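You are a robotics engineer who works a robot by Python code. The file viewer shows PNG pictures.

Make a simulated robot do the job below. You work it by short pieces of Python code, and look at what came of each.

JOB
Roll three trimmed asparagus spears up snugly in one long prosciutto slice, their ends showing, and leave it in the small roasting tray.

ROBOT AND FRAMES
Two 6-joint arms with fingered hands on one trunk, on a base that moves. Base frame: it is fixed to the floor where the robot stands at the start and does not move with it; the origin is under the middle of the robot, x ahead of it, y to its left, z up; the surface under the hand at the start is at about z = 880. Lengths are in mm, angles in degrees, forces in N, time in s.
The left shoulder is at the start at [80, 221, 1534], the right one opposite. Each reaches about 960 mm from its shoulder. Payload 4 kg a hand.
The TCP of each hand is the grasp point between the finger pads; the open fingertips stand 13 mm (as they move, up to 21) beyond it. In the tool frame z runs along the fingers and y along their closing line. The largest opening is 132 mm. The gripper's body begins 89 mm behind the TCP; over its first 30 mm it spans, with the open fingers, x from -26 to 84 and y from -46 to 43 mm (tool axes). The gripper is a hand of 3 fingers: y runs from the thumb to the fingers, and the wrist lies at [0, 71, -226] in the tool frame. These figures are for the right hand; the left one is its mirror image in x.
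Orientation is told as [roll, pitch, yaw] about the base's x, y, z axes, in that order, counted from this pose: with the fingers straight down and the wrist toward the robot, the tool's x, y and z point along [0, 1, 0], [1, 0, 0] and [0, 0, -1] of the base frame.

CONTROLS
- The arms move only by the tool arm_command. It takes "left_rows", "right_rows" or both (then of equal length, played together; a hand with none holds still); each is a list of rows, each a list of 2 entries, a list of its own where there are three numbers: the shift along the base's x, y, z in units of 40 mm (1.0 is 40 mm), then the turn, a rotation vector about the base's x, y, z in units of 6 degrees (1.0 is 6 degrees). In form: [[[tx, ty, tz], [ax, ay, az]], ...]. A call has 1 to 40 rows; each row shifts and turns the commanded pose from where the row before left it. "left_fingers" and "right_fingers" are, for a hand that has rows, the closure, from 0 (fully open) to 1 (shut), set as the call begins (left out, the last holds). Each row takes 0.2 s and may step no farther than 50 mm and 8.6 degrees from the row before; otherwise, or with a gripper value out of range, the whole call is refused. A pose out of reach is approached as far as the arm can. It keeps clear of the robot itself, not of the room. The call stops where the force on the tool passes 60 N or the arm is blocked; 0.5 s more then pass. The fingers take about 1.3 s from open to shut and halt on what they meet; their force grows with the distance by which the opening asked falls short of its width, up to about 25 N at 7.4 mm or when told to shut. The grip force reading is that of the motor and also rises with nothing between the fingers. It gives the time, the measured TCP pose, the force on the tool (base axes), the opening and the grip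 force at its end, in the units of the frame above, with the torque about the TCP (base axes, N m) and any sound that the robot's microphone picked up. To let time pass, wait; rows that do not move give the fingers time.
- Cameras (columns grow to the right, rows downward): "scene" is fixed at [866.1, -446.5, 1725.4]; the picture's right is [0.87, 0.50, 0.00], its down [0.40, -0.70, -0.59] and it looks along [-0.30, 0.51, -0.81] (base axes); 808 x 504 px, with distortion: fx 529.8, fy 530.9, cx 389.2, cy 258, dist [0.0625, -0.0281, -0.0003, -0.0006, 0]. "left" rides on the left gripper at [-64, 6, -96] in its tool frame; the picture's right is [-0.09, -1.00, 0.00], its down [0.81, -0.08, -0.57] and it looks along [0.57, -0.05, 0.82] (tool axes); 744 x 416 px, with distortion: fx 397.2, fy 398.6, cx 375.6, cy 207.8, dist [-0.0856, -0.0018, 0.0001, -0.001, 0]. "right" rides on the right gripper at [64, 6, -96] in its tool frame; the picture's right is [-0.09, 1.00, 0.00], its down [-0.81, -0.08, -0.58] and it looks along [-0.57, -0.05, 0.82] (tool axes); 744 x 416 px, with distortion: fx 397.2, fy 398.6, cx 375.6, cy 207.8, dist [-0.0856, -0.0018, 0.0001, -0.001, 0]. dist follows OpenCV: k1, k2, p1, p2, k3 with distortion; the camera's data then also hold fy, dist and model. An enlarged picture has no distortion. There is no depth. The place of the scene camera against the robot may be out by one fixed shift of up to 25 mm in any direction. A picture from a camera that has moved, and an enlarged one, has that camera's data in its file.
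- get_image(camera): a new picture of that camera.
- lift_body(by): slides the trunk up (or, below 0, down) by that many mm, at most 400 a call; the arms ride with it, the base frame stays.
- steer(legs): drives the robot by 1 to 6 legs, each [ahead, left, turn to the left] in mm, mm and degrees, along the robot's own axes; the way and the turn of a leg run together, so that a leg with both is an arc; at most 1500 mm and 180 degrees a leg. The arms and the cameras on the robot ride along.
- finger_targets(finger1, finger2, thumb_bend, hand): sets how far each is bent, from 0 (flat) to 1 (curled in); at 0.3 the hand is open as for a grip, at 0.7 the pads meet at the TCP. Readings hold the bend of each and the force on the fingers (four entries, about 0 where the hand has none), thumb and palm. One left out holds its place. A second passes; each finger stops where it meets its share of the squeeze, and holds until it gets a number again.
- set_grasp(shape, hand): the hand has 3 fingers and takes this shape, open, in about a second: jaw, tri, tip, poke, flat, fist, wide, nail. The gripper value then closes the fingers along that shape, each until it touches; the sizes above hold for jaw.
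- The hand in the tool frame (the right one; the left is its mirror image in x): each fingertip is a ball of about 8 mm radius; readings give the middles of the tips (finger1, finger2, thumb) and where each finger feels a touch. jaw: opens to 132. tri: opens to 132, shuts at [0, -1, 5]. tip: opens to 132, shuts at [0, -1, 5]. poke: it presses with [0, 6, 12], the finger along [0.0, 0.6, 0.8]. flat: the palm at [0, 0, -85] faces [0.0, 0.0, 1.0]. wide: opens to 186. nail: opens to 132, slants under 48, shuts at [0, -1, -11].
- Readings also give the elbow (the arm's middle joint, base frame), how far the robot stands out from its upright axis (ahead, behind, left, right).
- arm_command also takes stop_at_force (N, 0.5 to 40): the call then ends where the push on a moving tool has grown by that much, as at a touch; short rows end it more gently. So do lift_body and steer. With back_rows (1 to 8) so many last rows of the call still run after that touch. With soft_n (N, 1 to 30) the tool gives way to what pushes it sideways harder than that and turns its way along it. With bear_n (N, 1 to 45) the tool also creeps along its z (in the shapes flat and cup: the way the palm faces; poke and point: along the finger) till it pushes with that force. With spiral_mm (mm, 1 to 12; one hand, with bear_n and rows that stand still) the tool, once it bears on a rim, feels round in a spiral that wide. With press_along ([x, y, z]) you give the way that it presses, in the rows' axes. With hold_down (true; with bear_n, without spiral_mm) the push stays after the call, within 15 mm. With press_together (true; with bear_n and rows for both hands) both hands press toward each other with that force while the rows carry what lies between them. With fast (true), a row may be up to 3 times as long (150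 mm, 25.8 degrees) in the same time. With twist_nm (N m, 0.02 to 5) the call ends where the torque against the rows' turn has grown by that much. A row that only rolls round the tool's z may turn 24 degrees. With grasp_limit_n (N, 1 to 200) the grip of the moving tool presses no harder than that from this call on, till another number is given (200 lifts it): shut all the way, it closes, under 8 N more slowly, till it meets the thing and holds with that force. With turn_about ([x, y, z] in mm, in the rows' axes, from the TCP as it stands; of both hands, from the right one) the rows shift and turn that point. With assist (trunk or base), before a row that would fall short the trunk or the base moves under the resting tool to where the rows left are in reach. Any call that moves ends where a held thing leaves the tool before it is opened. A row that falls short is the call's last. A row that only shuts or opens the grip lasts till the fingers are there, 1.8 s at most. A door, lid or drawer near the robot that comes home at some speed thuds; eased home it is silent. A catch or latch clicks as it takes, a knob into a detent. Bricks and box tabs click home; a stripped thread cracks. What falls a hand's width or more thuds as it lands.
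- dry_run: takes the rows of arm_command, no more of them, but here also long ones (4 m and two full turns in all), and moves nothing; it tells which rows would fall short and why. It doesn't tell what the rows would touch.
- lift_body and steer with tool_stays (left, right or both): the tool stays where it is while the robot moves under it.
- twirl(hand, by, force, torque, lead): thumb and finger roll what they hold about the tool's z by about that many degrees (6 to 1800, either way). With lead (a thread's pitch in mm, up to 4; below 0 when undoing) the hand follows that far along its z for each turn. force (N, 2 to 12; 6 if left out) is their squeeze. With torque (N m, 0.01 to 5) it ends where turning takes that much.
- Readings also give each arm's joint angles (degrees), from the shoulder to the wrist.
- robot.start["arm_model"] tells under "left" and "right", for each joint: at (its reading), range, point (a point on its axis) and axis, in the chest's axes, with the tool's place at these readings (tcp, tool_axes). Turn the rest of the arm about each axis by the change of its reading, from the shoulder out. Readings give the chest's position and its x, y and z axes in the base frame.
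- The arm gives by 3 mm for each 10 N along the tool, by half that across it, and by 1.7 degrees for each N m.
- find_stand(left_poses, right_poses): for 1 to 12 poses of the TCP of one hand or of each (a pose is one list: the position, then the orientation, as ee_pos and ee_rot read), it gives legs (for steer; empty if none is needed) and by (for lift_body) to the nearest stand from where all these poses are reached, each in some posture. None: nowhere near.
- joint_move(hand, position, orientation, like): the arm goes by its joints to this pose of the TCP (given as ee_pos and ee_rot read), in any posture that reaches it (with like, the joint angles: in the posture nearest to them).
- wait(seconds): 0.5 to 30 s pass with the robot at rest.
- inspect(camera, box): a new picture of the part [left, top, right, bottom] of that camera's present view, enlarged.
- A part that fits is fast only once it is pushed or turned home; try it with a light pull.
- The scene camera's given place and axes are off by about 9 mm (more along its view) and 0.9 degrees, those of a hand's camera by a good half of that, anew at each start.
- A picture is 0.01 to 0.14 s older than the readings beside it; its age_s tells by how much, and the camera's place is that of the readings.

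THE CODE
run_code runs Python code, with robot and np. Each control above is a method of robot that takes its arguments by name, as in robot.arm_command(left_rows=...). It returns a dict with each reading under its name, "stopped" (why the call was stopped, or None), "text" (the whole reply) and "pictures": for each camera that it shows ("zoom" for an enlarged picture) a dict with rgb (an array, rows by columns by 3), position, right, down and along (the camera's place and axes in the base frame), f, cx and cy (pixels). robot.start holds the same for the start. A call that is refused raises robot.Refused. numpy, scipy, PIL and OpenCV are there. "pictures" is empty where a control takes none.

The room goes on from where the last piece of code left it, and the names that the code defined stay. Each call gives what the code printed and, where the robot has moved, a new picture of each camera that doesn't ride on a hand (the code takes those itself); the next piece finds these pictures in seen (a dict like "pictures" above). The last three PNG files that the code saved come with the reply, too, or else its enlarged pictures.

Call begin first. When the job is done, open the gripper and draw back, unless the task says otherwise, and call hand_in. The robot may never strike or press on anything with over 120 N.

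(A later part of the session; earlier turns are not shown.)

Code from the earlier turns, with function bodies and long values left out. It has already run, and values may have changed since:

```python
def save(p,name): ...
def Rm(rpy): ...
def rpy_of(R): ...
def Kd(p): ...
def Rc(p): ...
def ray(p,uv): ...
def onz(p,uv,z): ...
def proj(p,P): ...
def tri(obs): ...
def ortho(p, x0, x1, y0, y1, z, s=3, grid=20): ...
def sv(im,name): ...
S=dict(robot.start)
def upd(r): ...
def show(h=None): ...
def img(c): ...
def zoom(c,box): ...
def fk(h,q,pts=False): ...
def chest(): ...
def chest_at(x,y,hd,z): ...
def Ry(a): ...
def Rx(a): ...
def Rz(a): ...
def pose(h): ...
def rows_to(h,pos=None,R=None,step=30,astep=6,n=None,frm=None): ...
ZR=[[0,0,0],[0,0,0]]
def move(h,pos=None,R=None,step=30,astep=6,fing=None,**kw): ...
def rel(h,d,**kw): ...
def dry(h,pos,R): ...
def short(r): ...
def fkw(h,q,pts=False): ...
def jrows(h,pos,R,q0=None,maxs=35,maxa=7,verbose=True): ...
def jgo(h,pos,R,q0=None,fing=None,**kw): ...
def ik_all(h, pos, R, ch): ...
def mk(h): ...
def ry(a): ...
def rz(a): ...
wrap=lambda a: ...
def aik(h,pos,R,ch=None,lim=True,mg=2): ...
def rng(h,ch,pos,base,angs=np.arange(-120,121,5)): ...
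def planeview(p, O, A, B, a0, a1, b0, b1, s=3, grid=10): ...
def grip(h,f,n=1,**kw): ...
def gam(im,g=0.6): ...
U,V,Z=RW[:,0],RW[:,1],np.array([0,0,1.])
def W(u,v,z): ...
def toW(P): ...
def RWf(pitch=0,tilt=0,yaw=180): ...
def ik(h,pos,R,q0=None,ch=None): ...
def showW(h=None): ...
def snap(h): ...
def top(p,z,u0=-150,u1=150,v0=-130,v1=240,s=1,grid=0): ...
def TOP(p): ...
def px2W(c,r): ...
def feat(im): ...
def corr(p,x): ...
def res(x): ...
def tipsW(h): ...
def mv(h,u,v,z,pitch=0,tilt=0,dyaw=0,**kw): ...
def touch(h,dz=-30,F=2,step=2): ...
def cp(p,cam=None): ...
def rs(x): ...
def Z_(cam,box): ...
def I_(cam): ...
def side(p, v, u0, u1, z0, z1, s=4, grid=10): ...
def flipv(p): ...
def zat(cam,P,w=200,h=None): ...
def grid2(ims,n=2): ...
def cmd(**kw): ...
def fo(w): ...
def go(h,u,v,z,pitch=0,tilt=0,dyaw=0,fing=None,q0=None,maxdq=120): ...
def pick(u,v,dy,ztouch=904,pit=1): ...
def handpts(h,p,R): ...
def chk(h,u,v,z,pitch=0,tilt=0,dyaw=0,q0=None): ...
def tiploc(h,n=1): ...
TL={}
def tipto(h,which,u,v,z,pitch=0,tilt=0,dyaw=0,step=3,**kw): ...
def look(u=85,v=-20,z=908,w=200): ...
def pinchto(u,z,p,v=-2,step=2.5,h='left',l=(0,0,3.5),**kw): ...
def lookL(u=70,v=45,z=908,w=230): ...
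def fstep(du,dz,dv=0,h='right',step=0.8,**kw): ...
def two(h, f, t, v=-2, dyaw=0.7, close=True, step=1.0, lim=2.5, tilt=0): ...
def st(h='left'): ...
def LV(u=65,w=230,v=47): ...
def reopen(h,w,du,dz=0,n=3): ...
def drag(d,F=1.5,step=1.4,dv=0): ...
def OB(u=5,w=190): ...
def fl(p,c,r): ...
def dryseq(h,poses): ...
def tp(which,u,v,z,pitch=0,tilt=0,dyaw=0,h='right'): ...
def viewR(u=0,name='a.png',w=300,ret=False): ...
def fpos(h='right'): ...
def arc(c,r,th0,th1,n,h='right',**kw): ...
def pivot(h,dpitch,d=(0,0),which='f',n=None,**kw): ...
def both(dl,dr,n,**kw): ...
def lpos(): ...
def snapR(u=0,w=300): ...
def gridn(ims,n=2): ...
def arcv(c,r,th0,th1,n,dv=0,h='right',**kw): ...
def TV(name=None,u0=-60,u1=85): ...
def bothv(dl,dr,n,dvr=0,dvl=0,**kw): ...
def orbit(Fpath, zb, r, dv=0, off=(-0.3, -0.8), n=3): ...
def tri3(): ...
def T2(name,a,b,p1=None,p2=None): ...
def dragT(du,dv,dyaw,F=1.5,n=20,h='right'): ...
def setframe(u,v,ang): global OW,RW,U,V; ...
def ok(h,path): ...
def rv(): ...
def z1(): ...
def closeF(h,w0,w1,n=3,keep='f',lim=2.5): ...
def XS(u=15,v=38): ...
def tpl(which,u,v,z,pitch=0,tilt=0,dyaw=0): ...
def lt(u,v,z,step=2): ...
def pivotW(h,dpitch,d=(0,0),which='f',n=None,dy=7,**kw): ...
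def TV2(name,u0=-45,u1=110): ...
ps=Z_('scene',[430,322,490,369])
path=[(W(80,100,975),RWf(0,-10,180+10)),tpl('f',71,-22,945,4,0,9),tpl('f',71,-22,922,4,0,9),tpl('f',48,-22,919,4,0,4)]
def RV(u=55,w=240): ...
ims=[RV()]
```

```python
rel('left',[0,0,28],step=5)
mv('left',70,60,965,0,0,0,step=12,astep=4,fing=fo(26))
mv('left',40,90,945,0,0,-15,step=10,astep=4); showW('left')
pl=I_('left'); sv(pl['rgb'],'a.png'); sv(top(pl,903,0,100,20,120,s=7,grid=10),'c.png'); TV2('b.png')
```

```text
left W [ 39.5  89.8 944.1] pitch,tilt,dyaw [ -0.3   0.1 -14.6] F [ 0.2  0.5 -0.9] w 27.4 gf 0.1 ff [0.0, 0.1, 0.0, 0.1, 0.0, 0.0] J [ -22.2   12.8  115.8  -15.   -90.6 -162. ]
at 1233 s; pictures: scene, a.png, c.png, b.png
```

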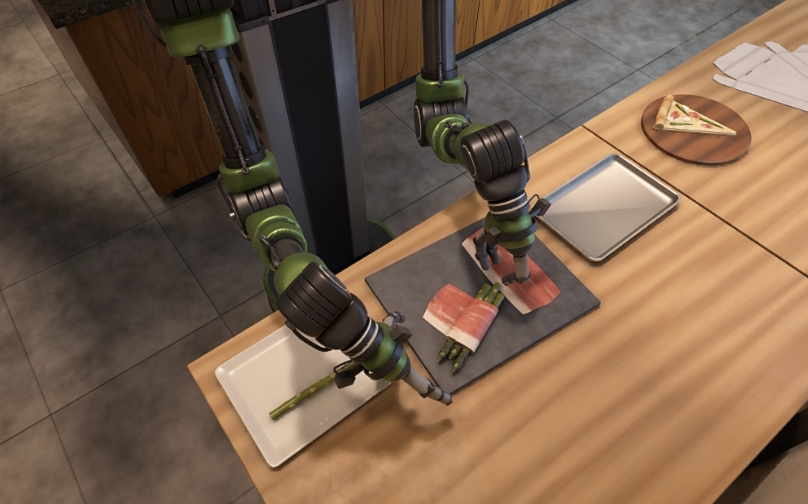

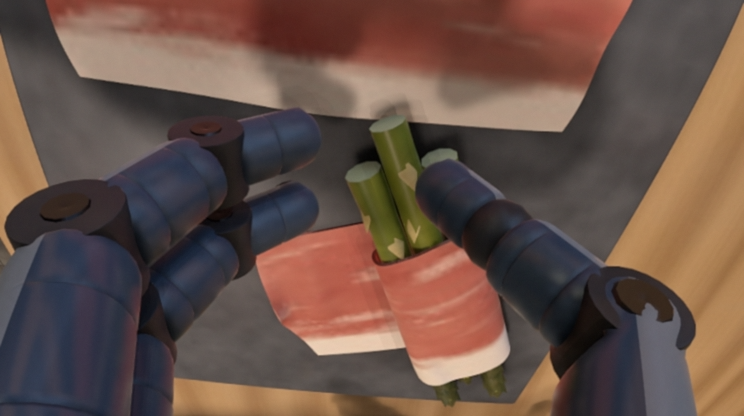

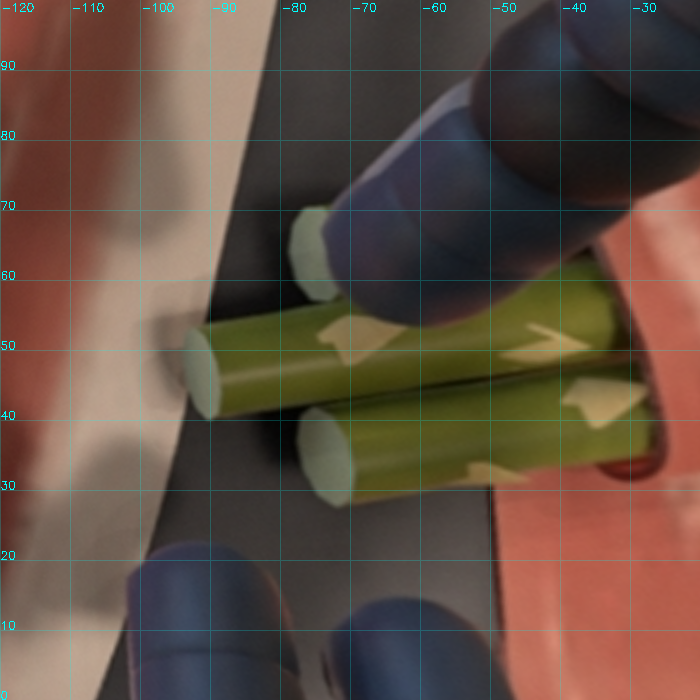

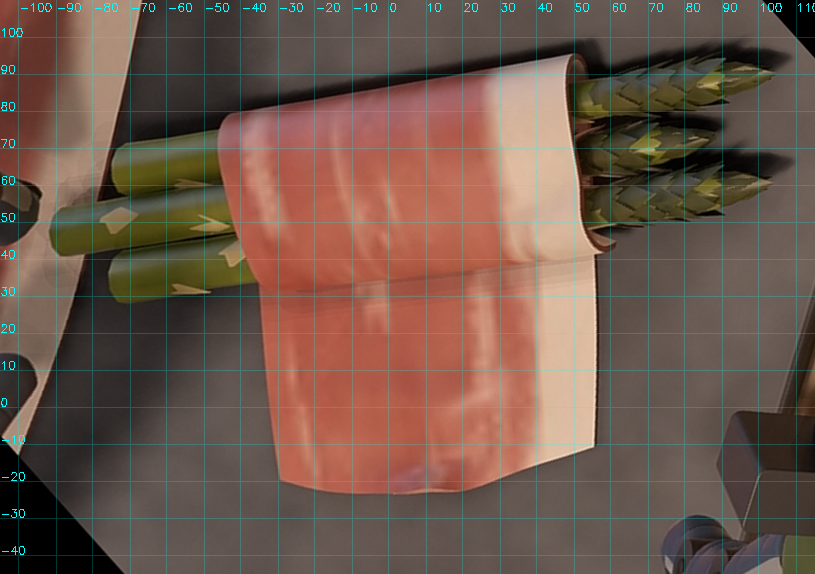

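```python
mv('left',48.6,90.3,925,1,0,-15,step=5)
mv('left',48.6,90.3,909.8,1,0,-15,step=2); st('left'); print(tipsW('left'))
im0=I_('left')['rgb']
cmd(left_rows=[ZR]*8,left_fingers=fo(4),grasp_limit_n=4); st('left'); print(tipsW('left'))
sv(gridn([im0,I_('left')['rgb']],2),'a.png')
for dy,v in((-9,-6),(-10,-10)):
    print(ok('right',[(W(55,-90,970),RWf(-3,10,180-15)),(W(62,v,945),RWf(0,0,180+dy)),(W(62,v,908),RWf(0,0,180+dy)),(W(70,v,908),RWf(-3,0,180+dy))]))
```

```text
left thumb [ 69.4  81.4 904.7] fing [ 28.   93.5 904.1] w 27.4 gf 0.1 F [0.5 0.4 0.3] ff [0.0, 0.0, 0.1]
[[ 31.  105.3 903.9]
 [ 25.   81.7 904.4]
 [ 69.4  81.4 904.7]]
left thumb [ 59.7  83.6 904.6] fing [ 38.   90.8 903.8] w 7.1 gf 3.8 F [0.1 0.2 0.4] ff [0.0, 3.3, 3.4]
[[ 42.5 102.1 904.7]
 [ 33.5  79.4 903. ]
 [ 59.7  83.6 904.6]]
(7, 'every row is in reach')
(7, 'every row is in reach')
at 1239 s; pictures: scene, a.png
```

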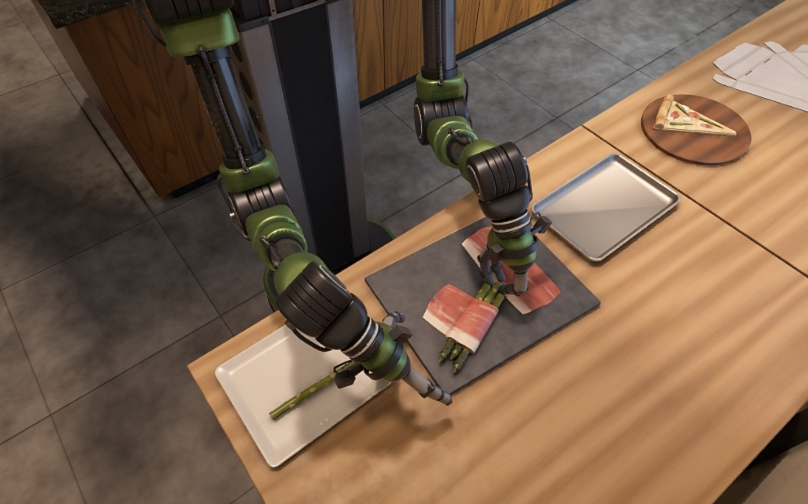

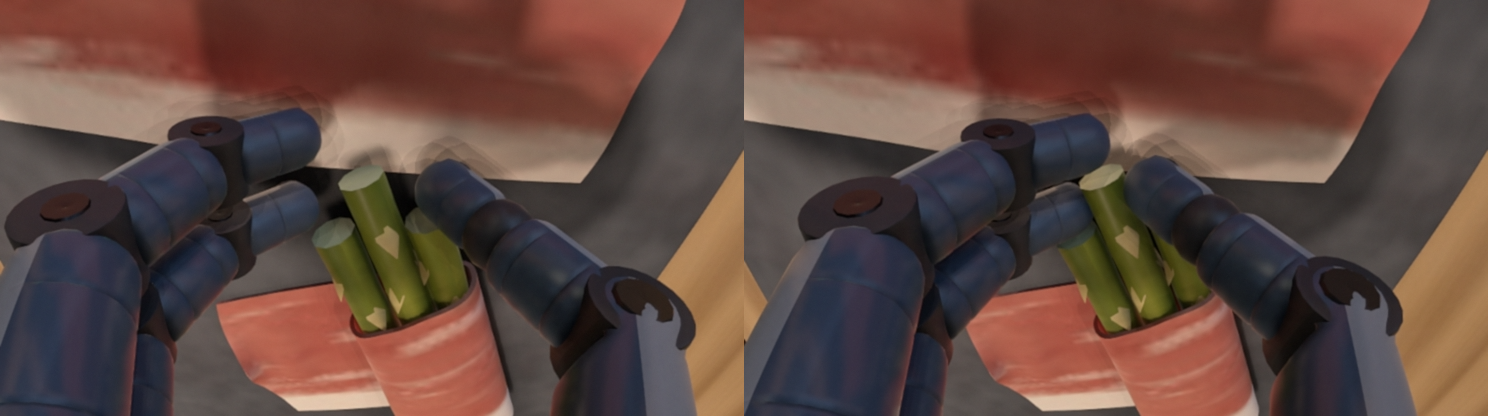

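```python
move('right',W(55,-90,970),RWf(-3,10,180-15),step=12,astep=4,fing=fo(62))
mv('right',60,-4,945,1.5,0,-9,step=10,astep=4)
mv('right',60,-4,909.8,1.5,0,-9,step=3); st('right'); print(tipsW('right'))
ims=[flipv(I_('right'))]
cmd(left_rows=[[[0,0,1/40],[0,0,0]]]*14); st('left')
ims+=[I_('left')['rgb'],flipv(I_('right'))]
sv(gridn(ims,2),'a.png'); TV2('b.png')
```

```text
right thumb [ 98.3  -9.9 904.5] fing [ 20.6   2.6 904.8] w 62.3 gf 0.1 F [-0.4 -1.5  0.1] ff [0.0, 0.0, 0.0]
[[ 18.8  -9.2 904.7]
 [ 22.5  14.4 904.9]
 [ 98.3  -9.9 904.5]]
left thumb [ 59.5  85.7 918.7] fing [ 37.5  92.5 916.7] w 6.7 gf 4.4 F [-0.1 -0.3 -0.7] ff [0.0, 3.1, 3.1]
at 1251 s; pictures: scene, a.png, b.png
```

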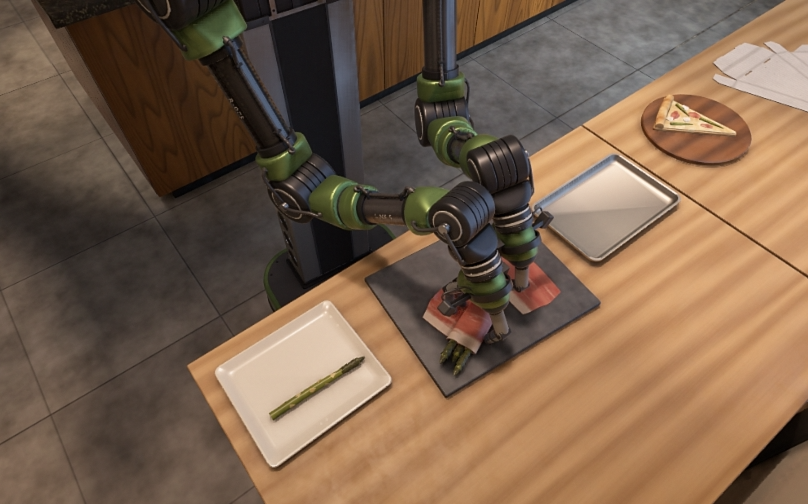

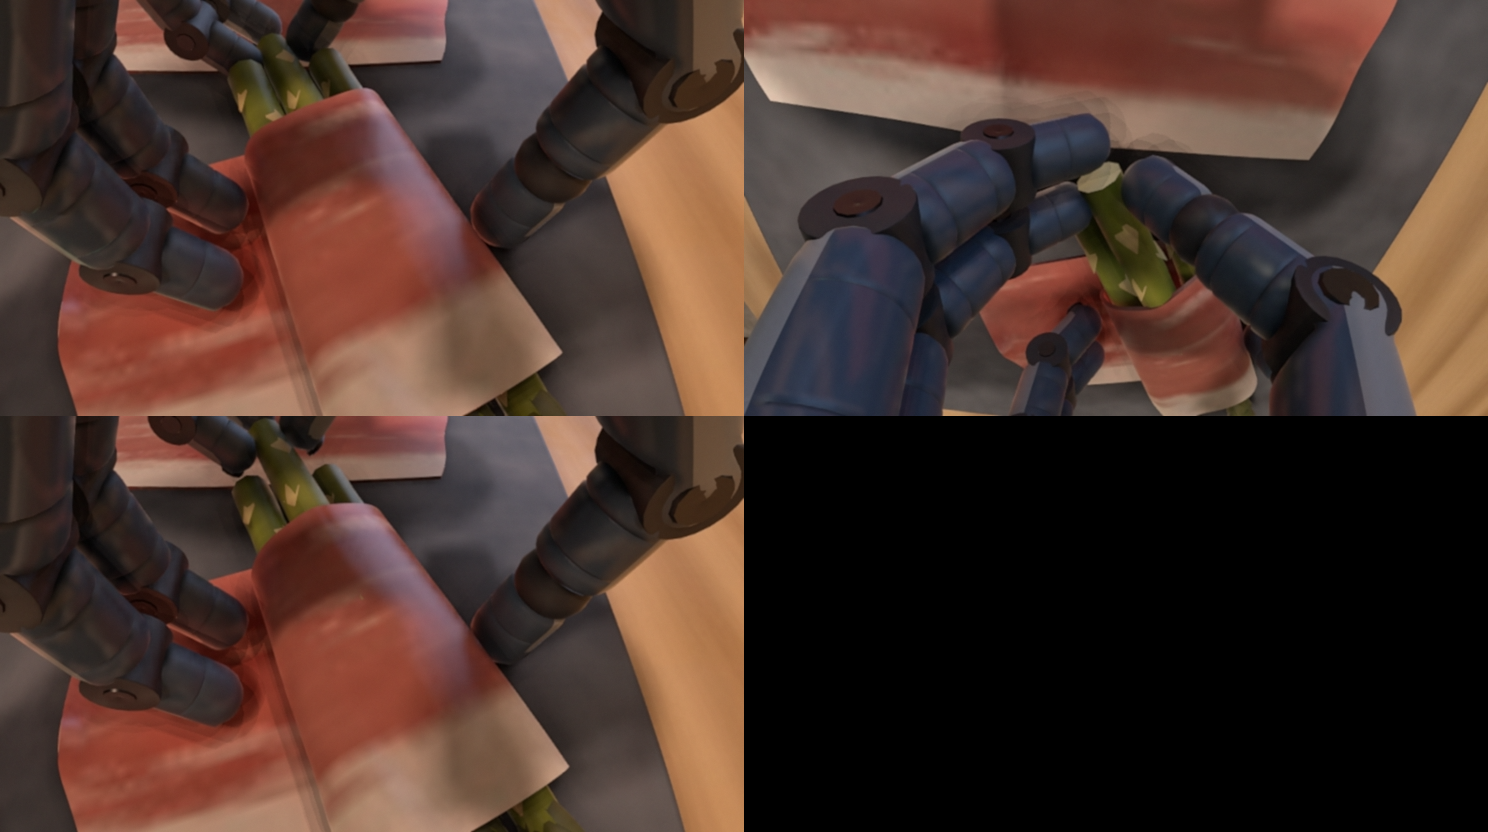

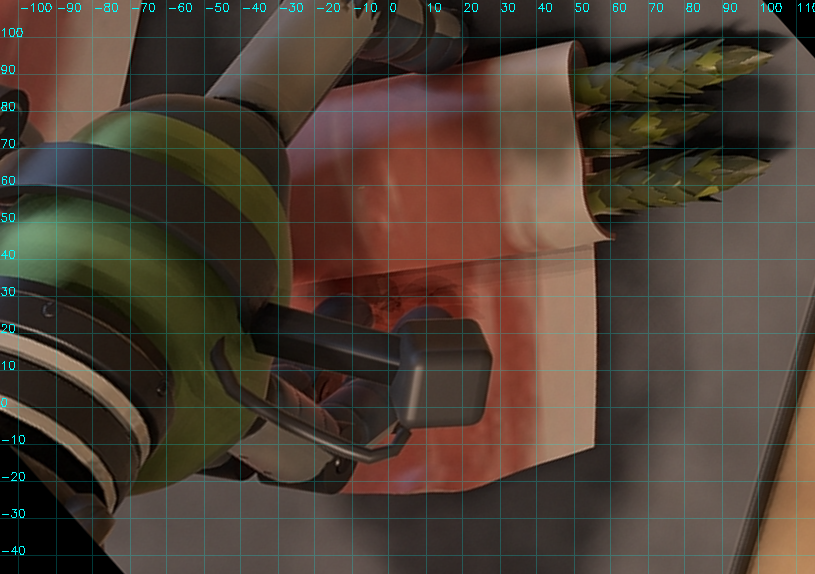

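```python
showW(); st('left'); st('right')
TV2('a.png')
pl=I_('left'); pr=I_('right')
print(type(pl))
from PIL import Image
Image.fromarray(pl['rgb']).save('b.png'); Image.fromarray(pr['rgb']).save('c.png')
```

```text
left W [ 47.9  89.2 921.9] pitch,tilt,dyaw [  0.9  -0.1 -15.2] F [-0.1 -0.3 -0.7] w 6.7 gf 4.4 ff [0.0, 3.1, 0.0, 0.0, 3.1, 0.0] J [ -21.1   12.6  112.1  -13.3  -87.5 -162. ]
right W [ 59.   -3.8 908.8] pitch,tilt,dyaw [ 1.6  0.1 -8.8] F [-0.4  0.3  0. ] w 62.3 gf 0.1 ff [0.0, 0.0, 0.0, 0.1, 0.0, 0.0] J [ -24.4   19.1  100.2  -10.8  -82.4 -164.9]
left thumb [ 59.5  85.7 918.7] fing [ 37.5  92.5 916.7] w 6.7 gf 4.4 F [-0.1 -0.3 -0.7] ff [0.0, 3.1, 3.1]
right thumb [ 98.2 -10.  904.5] fing [ 20.6   2.5 904.8] w 62.3 gf 0.1 F [-0.4  0.3  0. ] ff [0.0, 0.0, 0.0]
<class 'dict'>
at 1251 s; pictures: a.png, b.png, c.png
```

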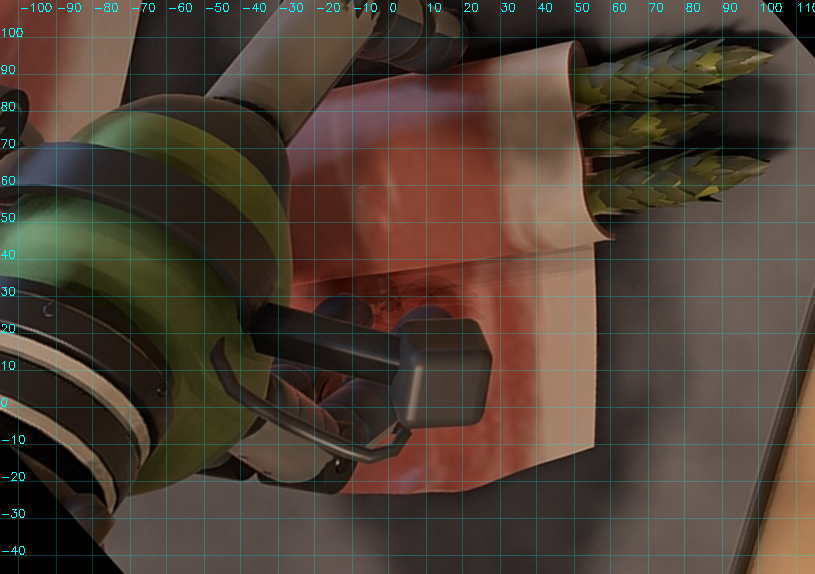

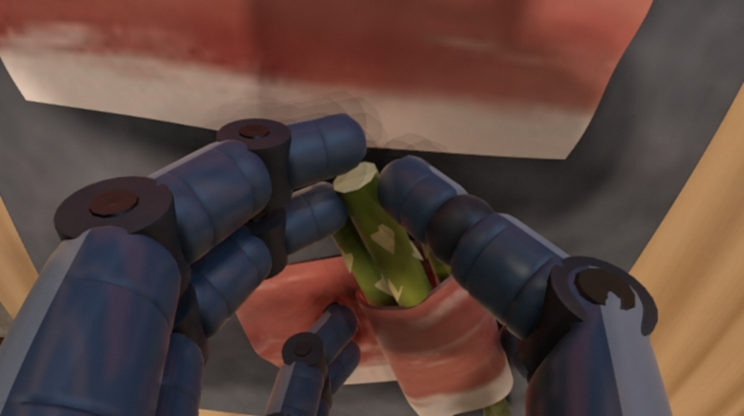

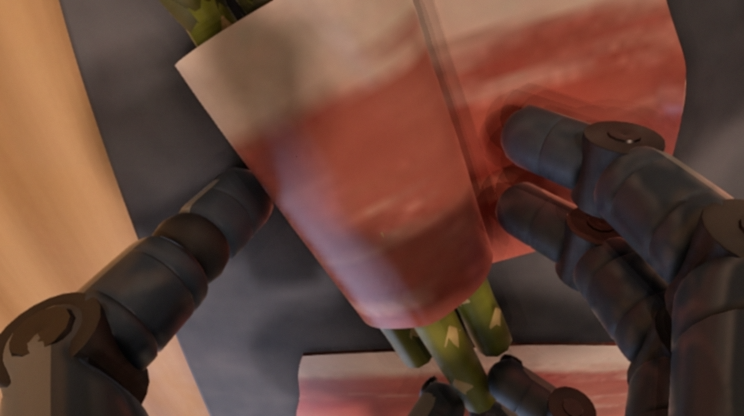

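```python
fstep(0,1.0)
r=closeF('right',62,52,n=3,keep='t'); st('right'); st('left')
r=closeF('right',52,45,n=3,keep='t'); st('right'); st('left')
TV2('a.png')
pl=I_('left'); pr=I_('right')
Image.fromarray(pl['rgb']).save('b.png'); Image.fromarray(pr['rgb']).save('c.png')
```

```text
fing [ 21.7   2.  904.8] F [ 0.  -0.2  0.6] ff [0.0, 0.0]
right thumb [ 98.   -9.8 905.2] fing [ 29.4  -0.  905.7] w 50.9 gf 2.0 F [ 0.3 -0.3  0.1] ff [0.1, 0.1, 0.0]
left thumb [ 60.2  86.2 918.2] fing [ 38.   92.3 917.8] w 6.7 gf 3.9 F [ 0.6 -0.2 -0.5] ff [0.0, 3.3, 3.4]
right thumb [ 98.2 -10.2 904.5] fing [ 34.9  -0.4 905.8] w 47.7 gf 2.2 F [-0.9  0.1  1.2] ff [0.0, 0.0, 0.0]
left thumb [ 59.9  86.2 918.5] fing [ 37.7  92.2 918.1] w 6.6 gf 3.5 F [ 0.3 -0.4  0.2] ff [0.0, 3.3, 3.8]
at 1254 s; pictures: scene, a.png, b.png, c.png
```

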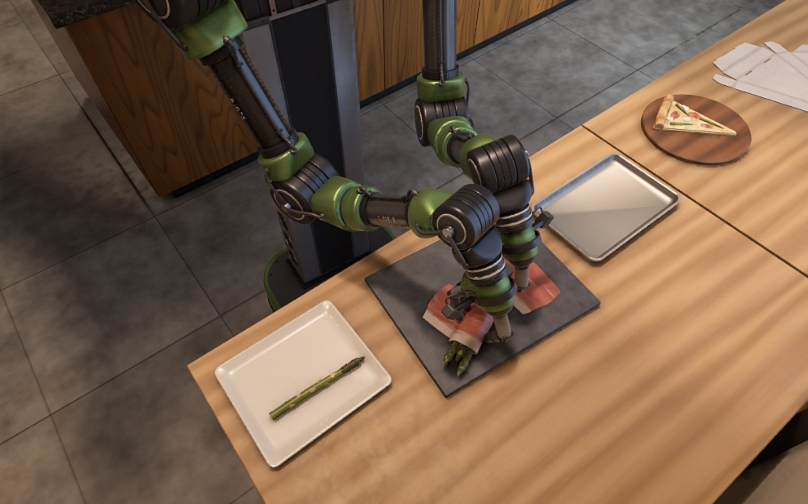

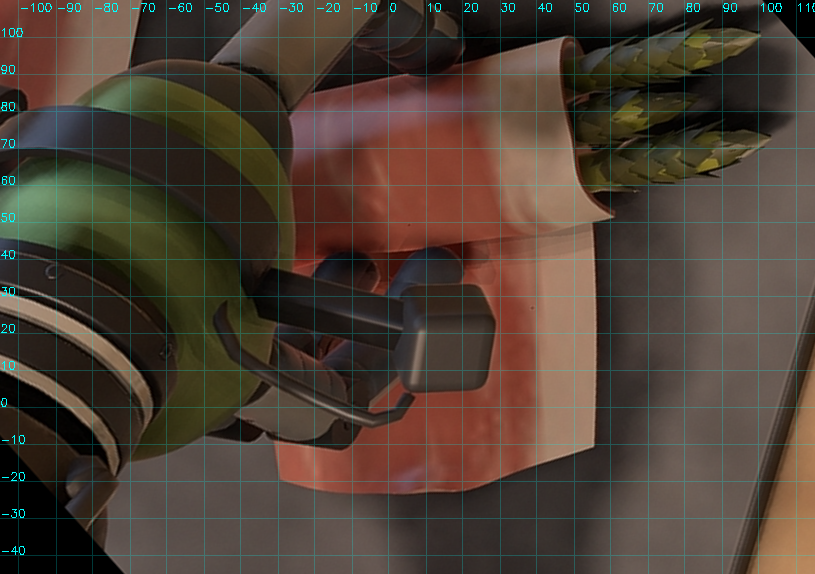

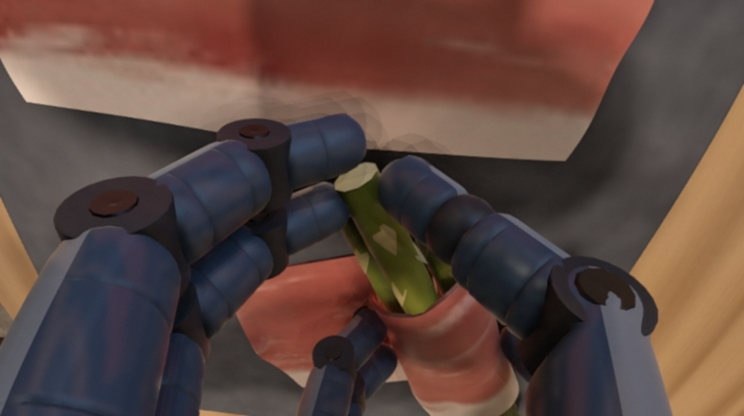

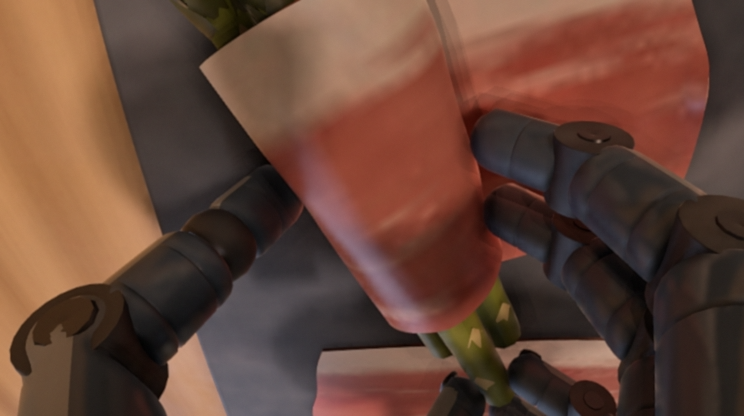

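```python
p,R=pose('right');y=R[:,1];n=4
s=-(45-38)/2
r=cmd(right_rows=[[list(y*s/n/40),[0,0,0]]]*n+[[[0,0,0],[0,0,0]]]*4,left_rows=[[list(U*3/n/40),[0,0,0]]]*n+[[[0,0,0],[0,0,0]]]*4,right_fingers=fo(38))
st('right'); st('left'); print(S['right_fingertips'],S['right_finger forces'])
TV2('a.png')
pl=I_('left'); pr=I_('right')
Image.fromarray(pl['rgb']).save('b.png'); Image.fromarray(pr['rgb']).save('c.png')
```

```text
right thumb [ 98.9  -9.9 905.9] fing [ 44.   -2.2 906.5] w 39.5 gf 2.0 F [-1.3 -0.4  0.7] ff [0.0, 0.0, 0.1]
left thumb [ 61.9  86.2 917.5] fing [ 39.7  92.2 917.1] w 6.6 gf 4.0 F [0.6 0.6 0.9] ff [0.1, 3.3, 4.0]
[[11.9, 25.9, 5.0], [-12.1, 29.5, 4.5], [-0.9, -27.7, 3.5]] [0.0, 0.0, 0.0, 0.0, 0.1, 0.1]
at 1256 s; pictures: scene, a.png, b.png, c.png
```

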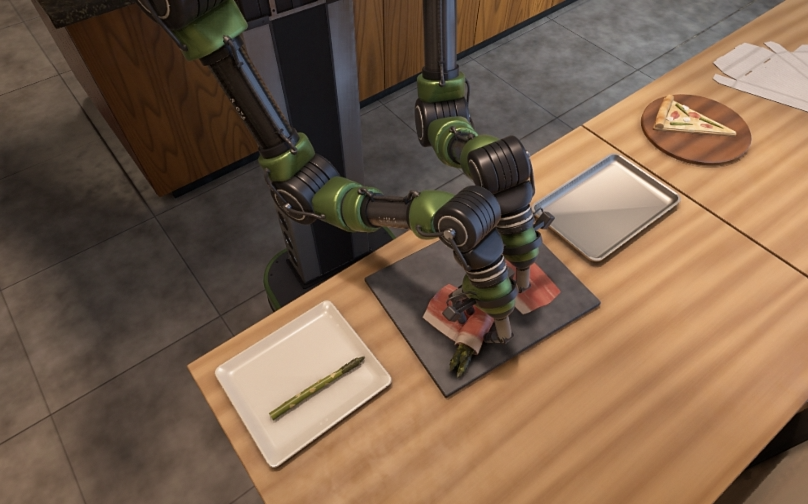

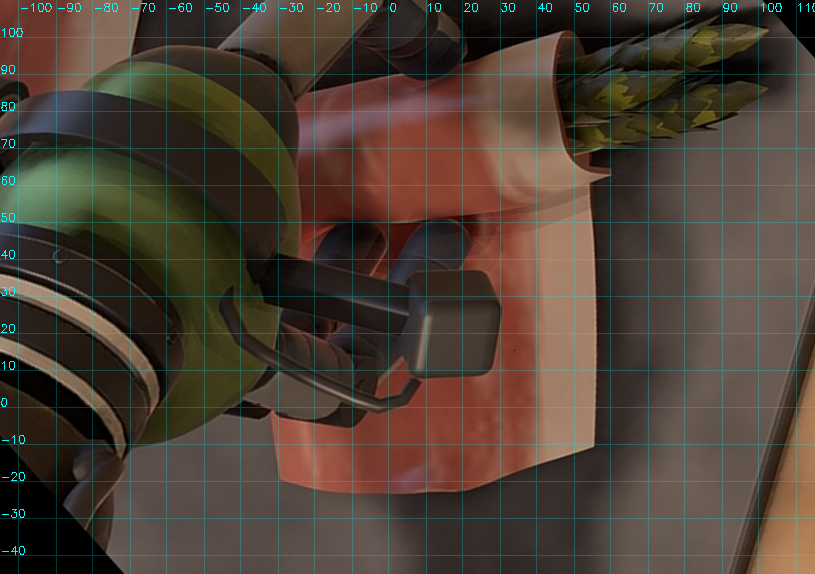

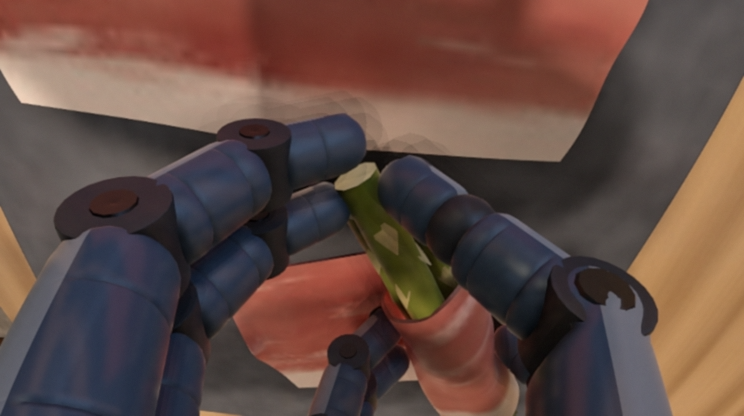

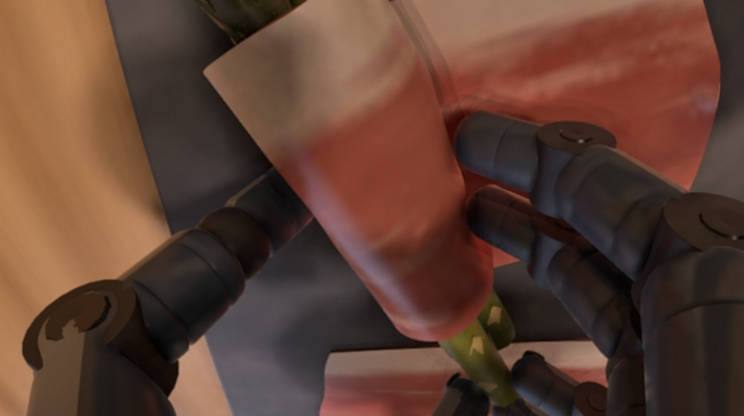

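```python
ps=Z_('scene',[430,322,500,384]); sv(gam(Image.fromarray(ps['rgb']),0.6) if True else None,'a.png')
pr=Z_('right',[380,250,580,416]); sv(gam(Image.fromarray(pr['rgb']),0.7),'b.png')
pr=Z_('right',[150,0,420,150]); sv(gam(Image.fromarray(pr['rgb']),0.6),'c.png')
```

```text
Traceback (most recent call last):
  File "code174", line 1, in <module>
    ps=Z_('scene',[430,322,500,384]); sv(gam(Image.fromarray(ps['rgb']),0.6) if True else None,'a.png')
                                         ~~~^^^^^^^^^^^^^^^^^^^^^^^^^^^^^^^^
  File "code10", line 25, in gam
    def gam(im,g=0.6): return (255*(im/255.)**g).astype(np.uint8)
                                    ~~^~~~~
TypeError: unsupported operand type(s) for /: 'Image' and 'float'
at 1256 s; pictures: 1654_zoom.png
```

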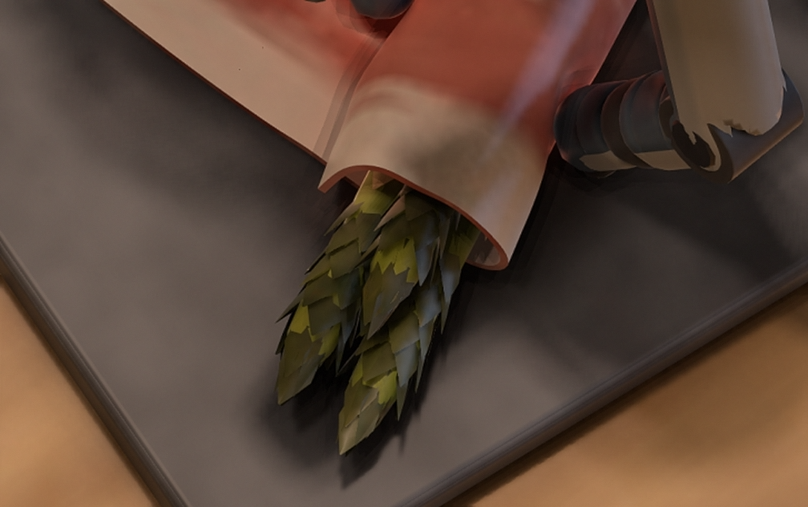

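```python
p,R=pose('right');y=R[:,1];n=4
s=-(38-33)/2
r=cmd(right_rows=[[list(y*s/n/40),[0,0,0]]]*n+[[[0,0,0],[0,0,0]]]*4,left_rows=[[list(U*2/n/40),[0,0,0]]]*n+[[[0,0,0],[0,0,0]]]*4,right_fingers=fo(33))
st('right'); st('left'); print(S['right_fingertips'],S['right_finger forces'])
ps=Z_('scene',[430,322,500,384]); sv(gam(ps['rgb'],0.6),'a.png')
pr=Z_('right',[380,250,580,416]); sv(gam(pr['rgb'],0.7),'b.png')
pr=I_('right'); sv(gam(pr['rgb'],0.7),'c.png')
```

```text
right thumb [ 98.8  -9.4 905.6] fing [ 46.7  -1.1 906. ] w 36.7 gf 2.4 F [-0.4 -0.2  0.4] ff [0.0, 0.1, 0.1]
left thumb [ 63.6  86.8 917.9] fing [ 41.4  92.9 917.5] w 6.6 gf 4.1 F [0.5 0.9 0.7] ff [0.0, 3.3, 3.7]
[[11.2, 24.9, 4.8], [-12.4, 29.1, 5.2], [-0.3, -25.7, 3.6]] [0.0, 0.1, 0.1, 0.0, 0.1, 0.1]
at 1258 s; pictures: scene, a.png, b.png, c.png
```

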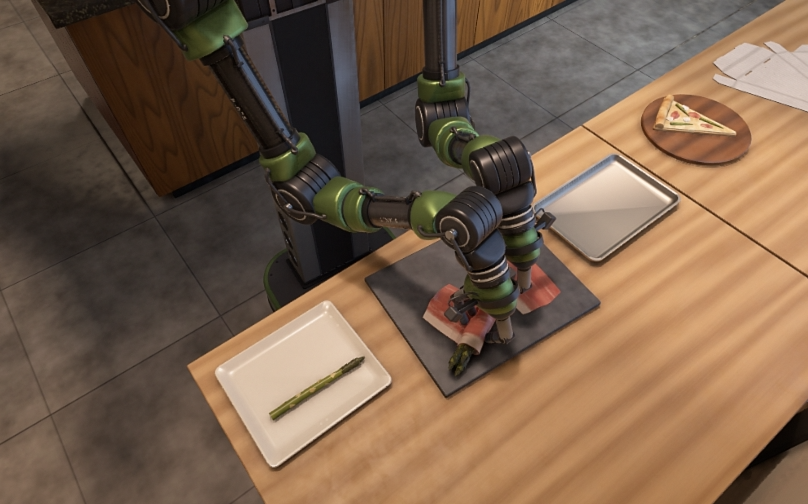

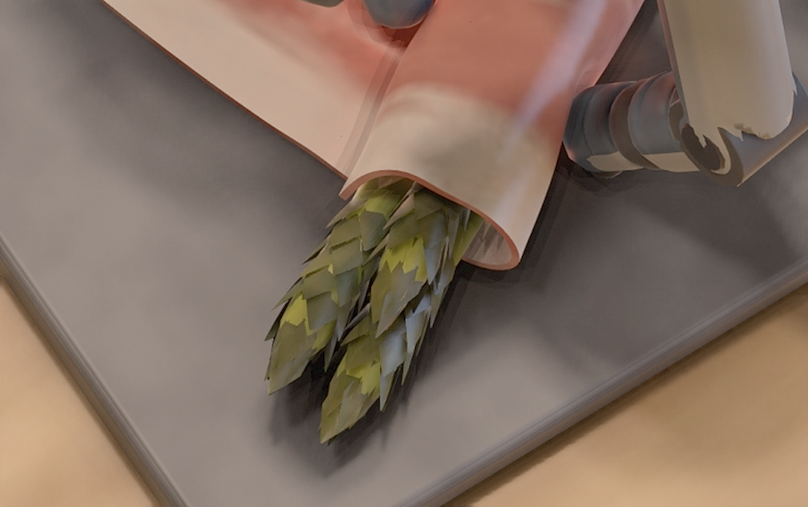

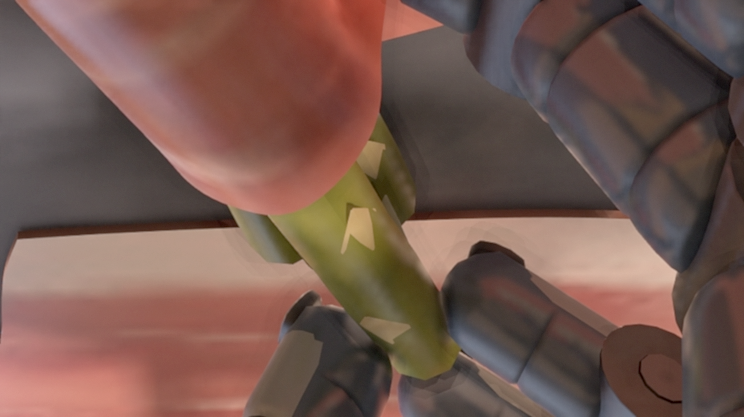

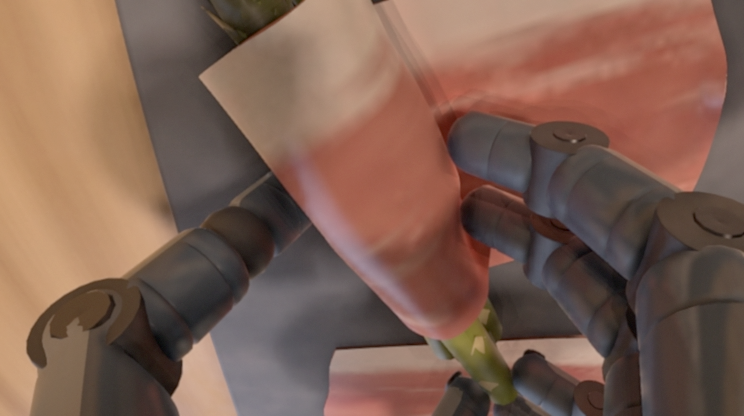

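```python
fstep(0,-1.5,h='left'); st('left')
r=cmd(left_rows=[[[0,0,0],[0,0,0]]]*3,left_fingers=fo(35)); st('left')
p,R=pose('left'); w=toW(p); print(w)
mv('left',w[0],w[1]+25,w[2]+12,0,0,-15,step=4)
mv('left',50,150,940,0,-25,0,step=10,fing=0)
mv('left',45,160,930,0,-42,5,step=10)
showW()
sv(XS(65,44),'a.png'); pl=I_('left'); sv(gam(pl['rgb'],0.8),'b.png'); TV2('c.png')
```

```text
fing [ 43.3  92.5 916.1] F [-0.   0.5  0.7] ff [0.0, 4.0]
left thumb [ 65.6  86.4 916.5] fing [ 43.3  92.5 916.1] w 6.9 gf 3.9 F [-0.   0.5  0.7] ff [0.0, 4.0, 4.6]
left thumb [ 79.4  82.1 916.2] fing [ 29.3  96.4 915.7] w 35.8 gf 0.0 F [-0.2  0.2 -1.4] ff [0.0, 0.0, 0.0]
[ 53.6  89.6 920.4]
left W [ 44.2 160.7 929.1] pitch,tilt,dyaw [ -0.5 -41.8   5.5] F [-0.8  0.2  0.6] w 131.7 gf 0.1 ff [0.1, 0.0, 0.0, 0.0, 0.2, 0.1] J [   6.2   -3.6  122.8   21.8  -70.8 -147.5]
right W [ 73.7  -5.7 909.9] pitch,tilt,dyaw [ 1.9  0.2 -8.8] F [-0.4 -0.6  0.7] w 34.9 gf 2.6 ff [0.1, 0.0, 0.1, 0.0, 0.0, 0.0] J [ -23.8   21.2   97.2  -10.5  -81.4 -165.2]
at 1265 s; pictures: scene, a.png, b.png, c.png
```

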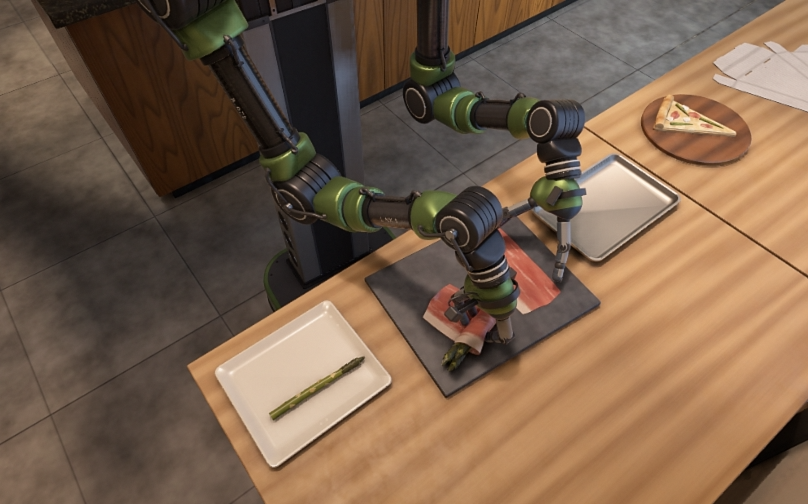

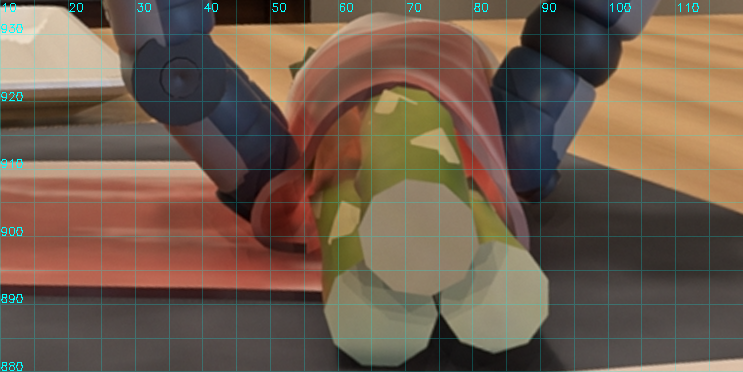

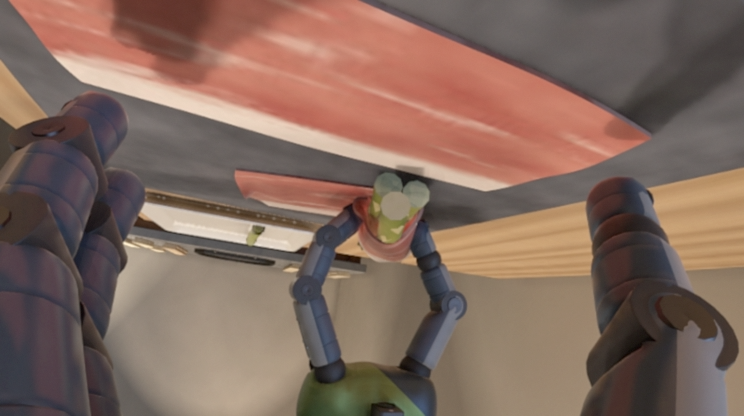

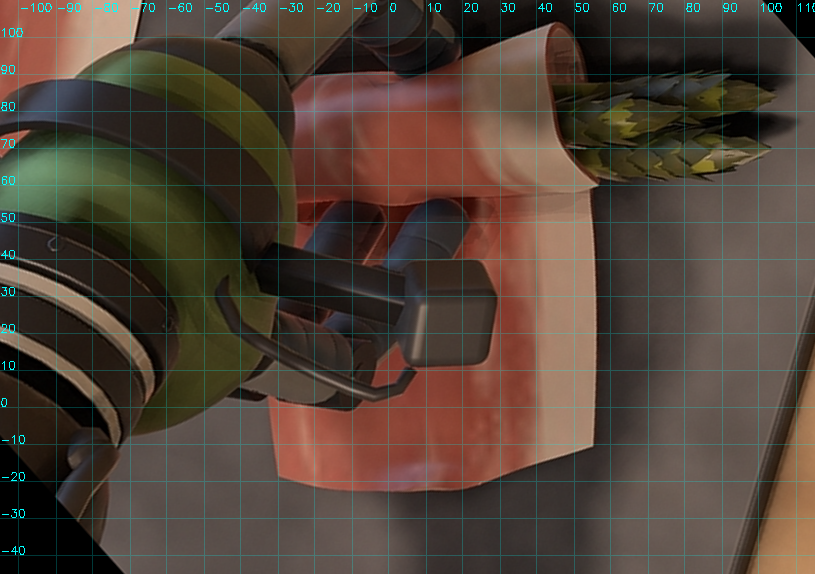

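```python
p=zat('left',W(70,70,905),230)
a=side(p,74,25,115,885,935,s=8,grid=5); b=side(p,91,25,115,885,935,s=8,grid=5)
sv(np.vstack([a,b]),'a.png')
ps=Z_('scene',[430,322,500,384]); sv(gam(ps['rgb'],0.6),'b.png')
```

```text
at 1265 s; pictures: a.png, b.png
```

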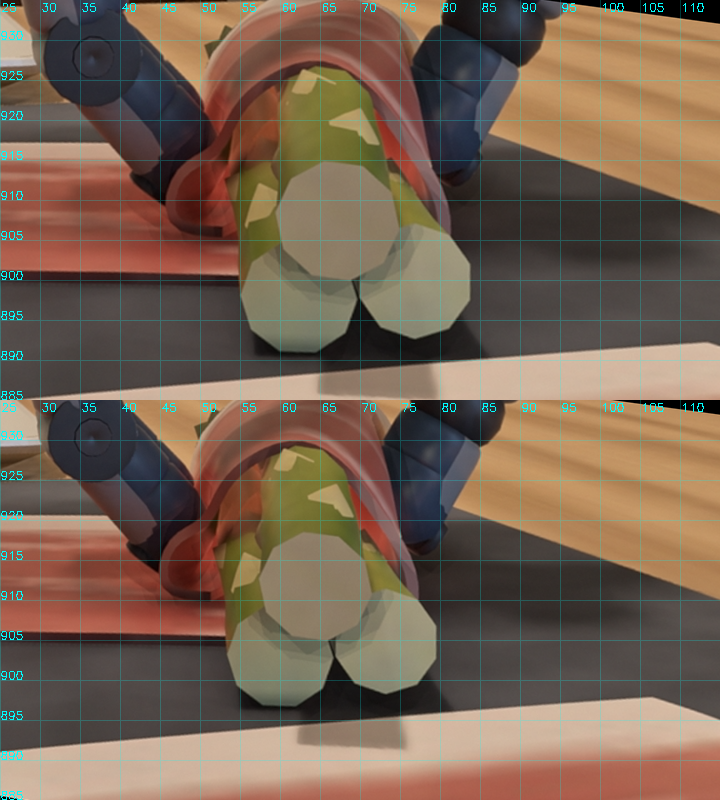

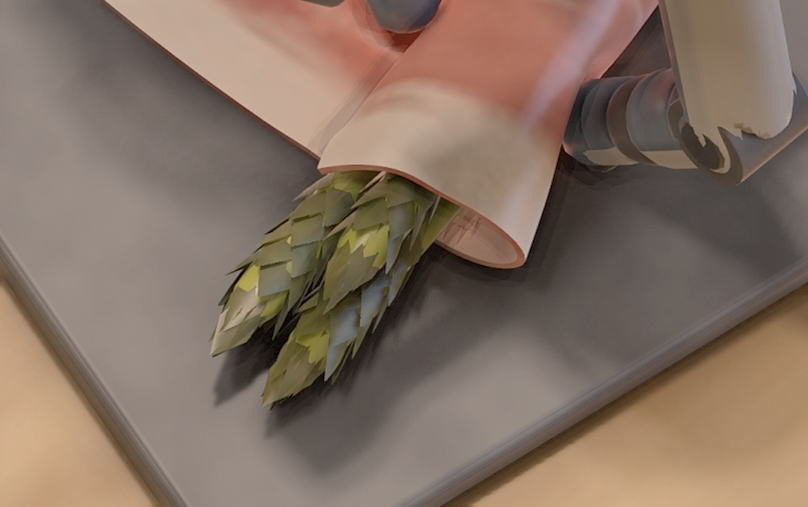

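```python
p,R=pose('right'); piv=W(73,8,906)-p
n=6
rows=[[list(U*2/n/40),list(Z*5.5/n/6)]]*n
print(robot.dry_run(right_rows=rows)['text'][:200])
r=cmd(right_rows=rows,turn_about=list(piv)); showW('right'); st('right'); print(S['right_fingertips'])
p=zat('left',W(70,70,905),230)
sv(side(p,50,25,115,885,935,s=8,grid=5),'a.png')
TV2('b.png')
```

```text
every row is in reach
right fingertips at the last pose, as now bent (base frame): [[753.0, -11.0, 906.0], [755.0, 13.0, 905.0], [801.0, -12.0, 906.0]]
right W [ 77.1  -5.9 911.8] pitch,tilt,dyaw [ 1.6 -0.1 -3.6] F [-0.3 -0.1  0. ] w 34.0 gf 2.8 ff [0.0, 0.0, 0.0, 0.0, 0.0, 0.0] J [ -23.1   21.3   97.1   -7.   -80.5 -170.5]
right thumb [101.3  -7.5 907.9] fing [ 52.5  -4.1 908.1] w 34.0 gf 2.8 F [-0.3 -0.1  0. ] ff [0.0, 0.0, 0.0]
[[11.3, 23.3, 3.8], [-11.7, 25.7, 5.0], [0.1, -24.4, 3.2]]
at 1267 s; pictures: scene, a.png, b.png
```

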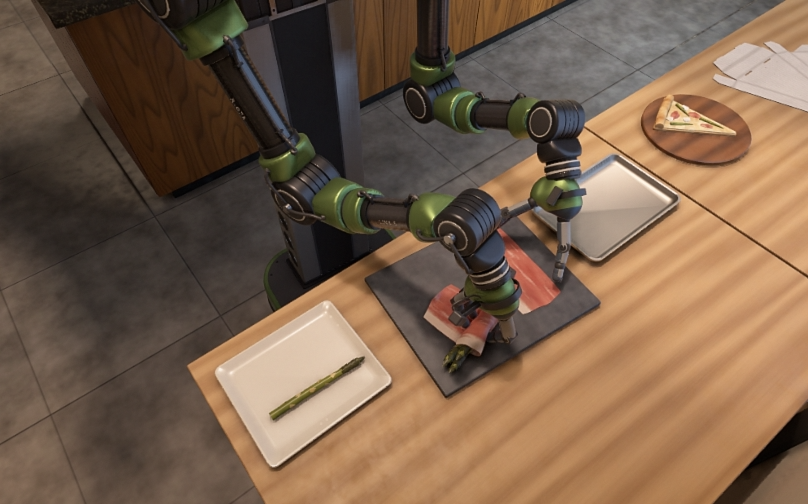

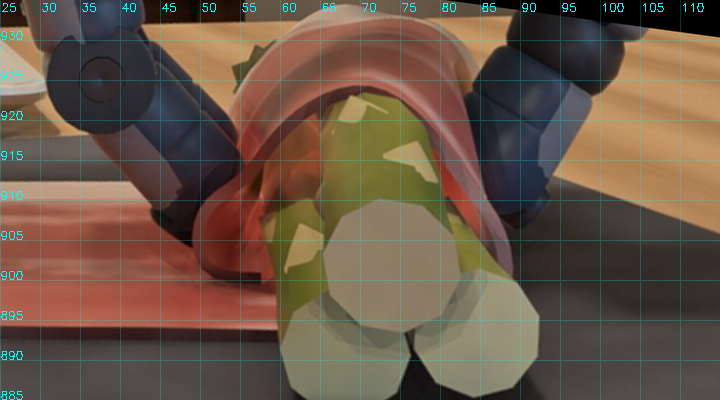

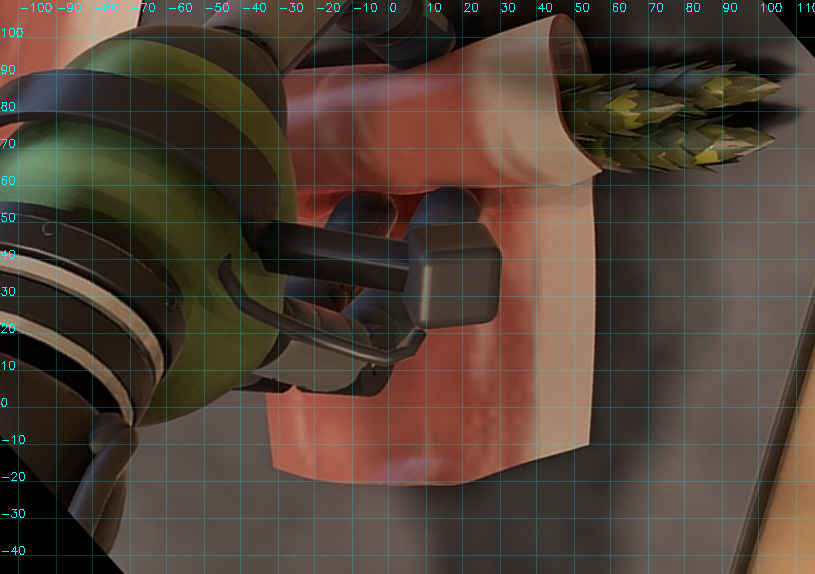

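```python
fstep(0,-1.5)
TL['left']=tiploc('left')
P,R=tpl('t',100,66,905,3,-15,10)
print([toW(P+R@np.array(t)) for t in TL['left']])
path=[tpl('t',105,100,945,3,-20,10),tpl('t',104,66,935,3,-15,10),(P,R)]
print(ok('left',path))
```

```text
fing [ 50.9  -6.  906.2] F [-0.4  0.2  1.3] ff [0.0, 0.1]
[array([-49. ,  52.1, 915.6]), array([-44.1,  29.2, 923.3]), array([100.,  66., 905.])]
(5, 'every row is in reach')
at 1268 s; pictures: scene
```

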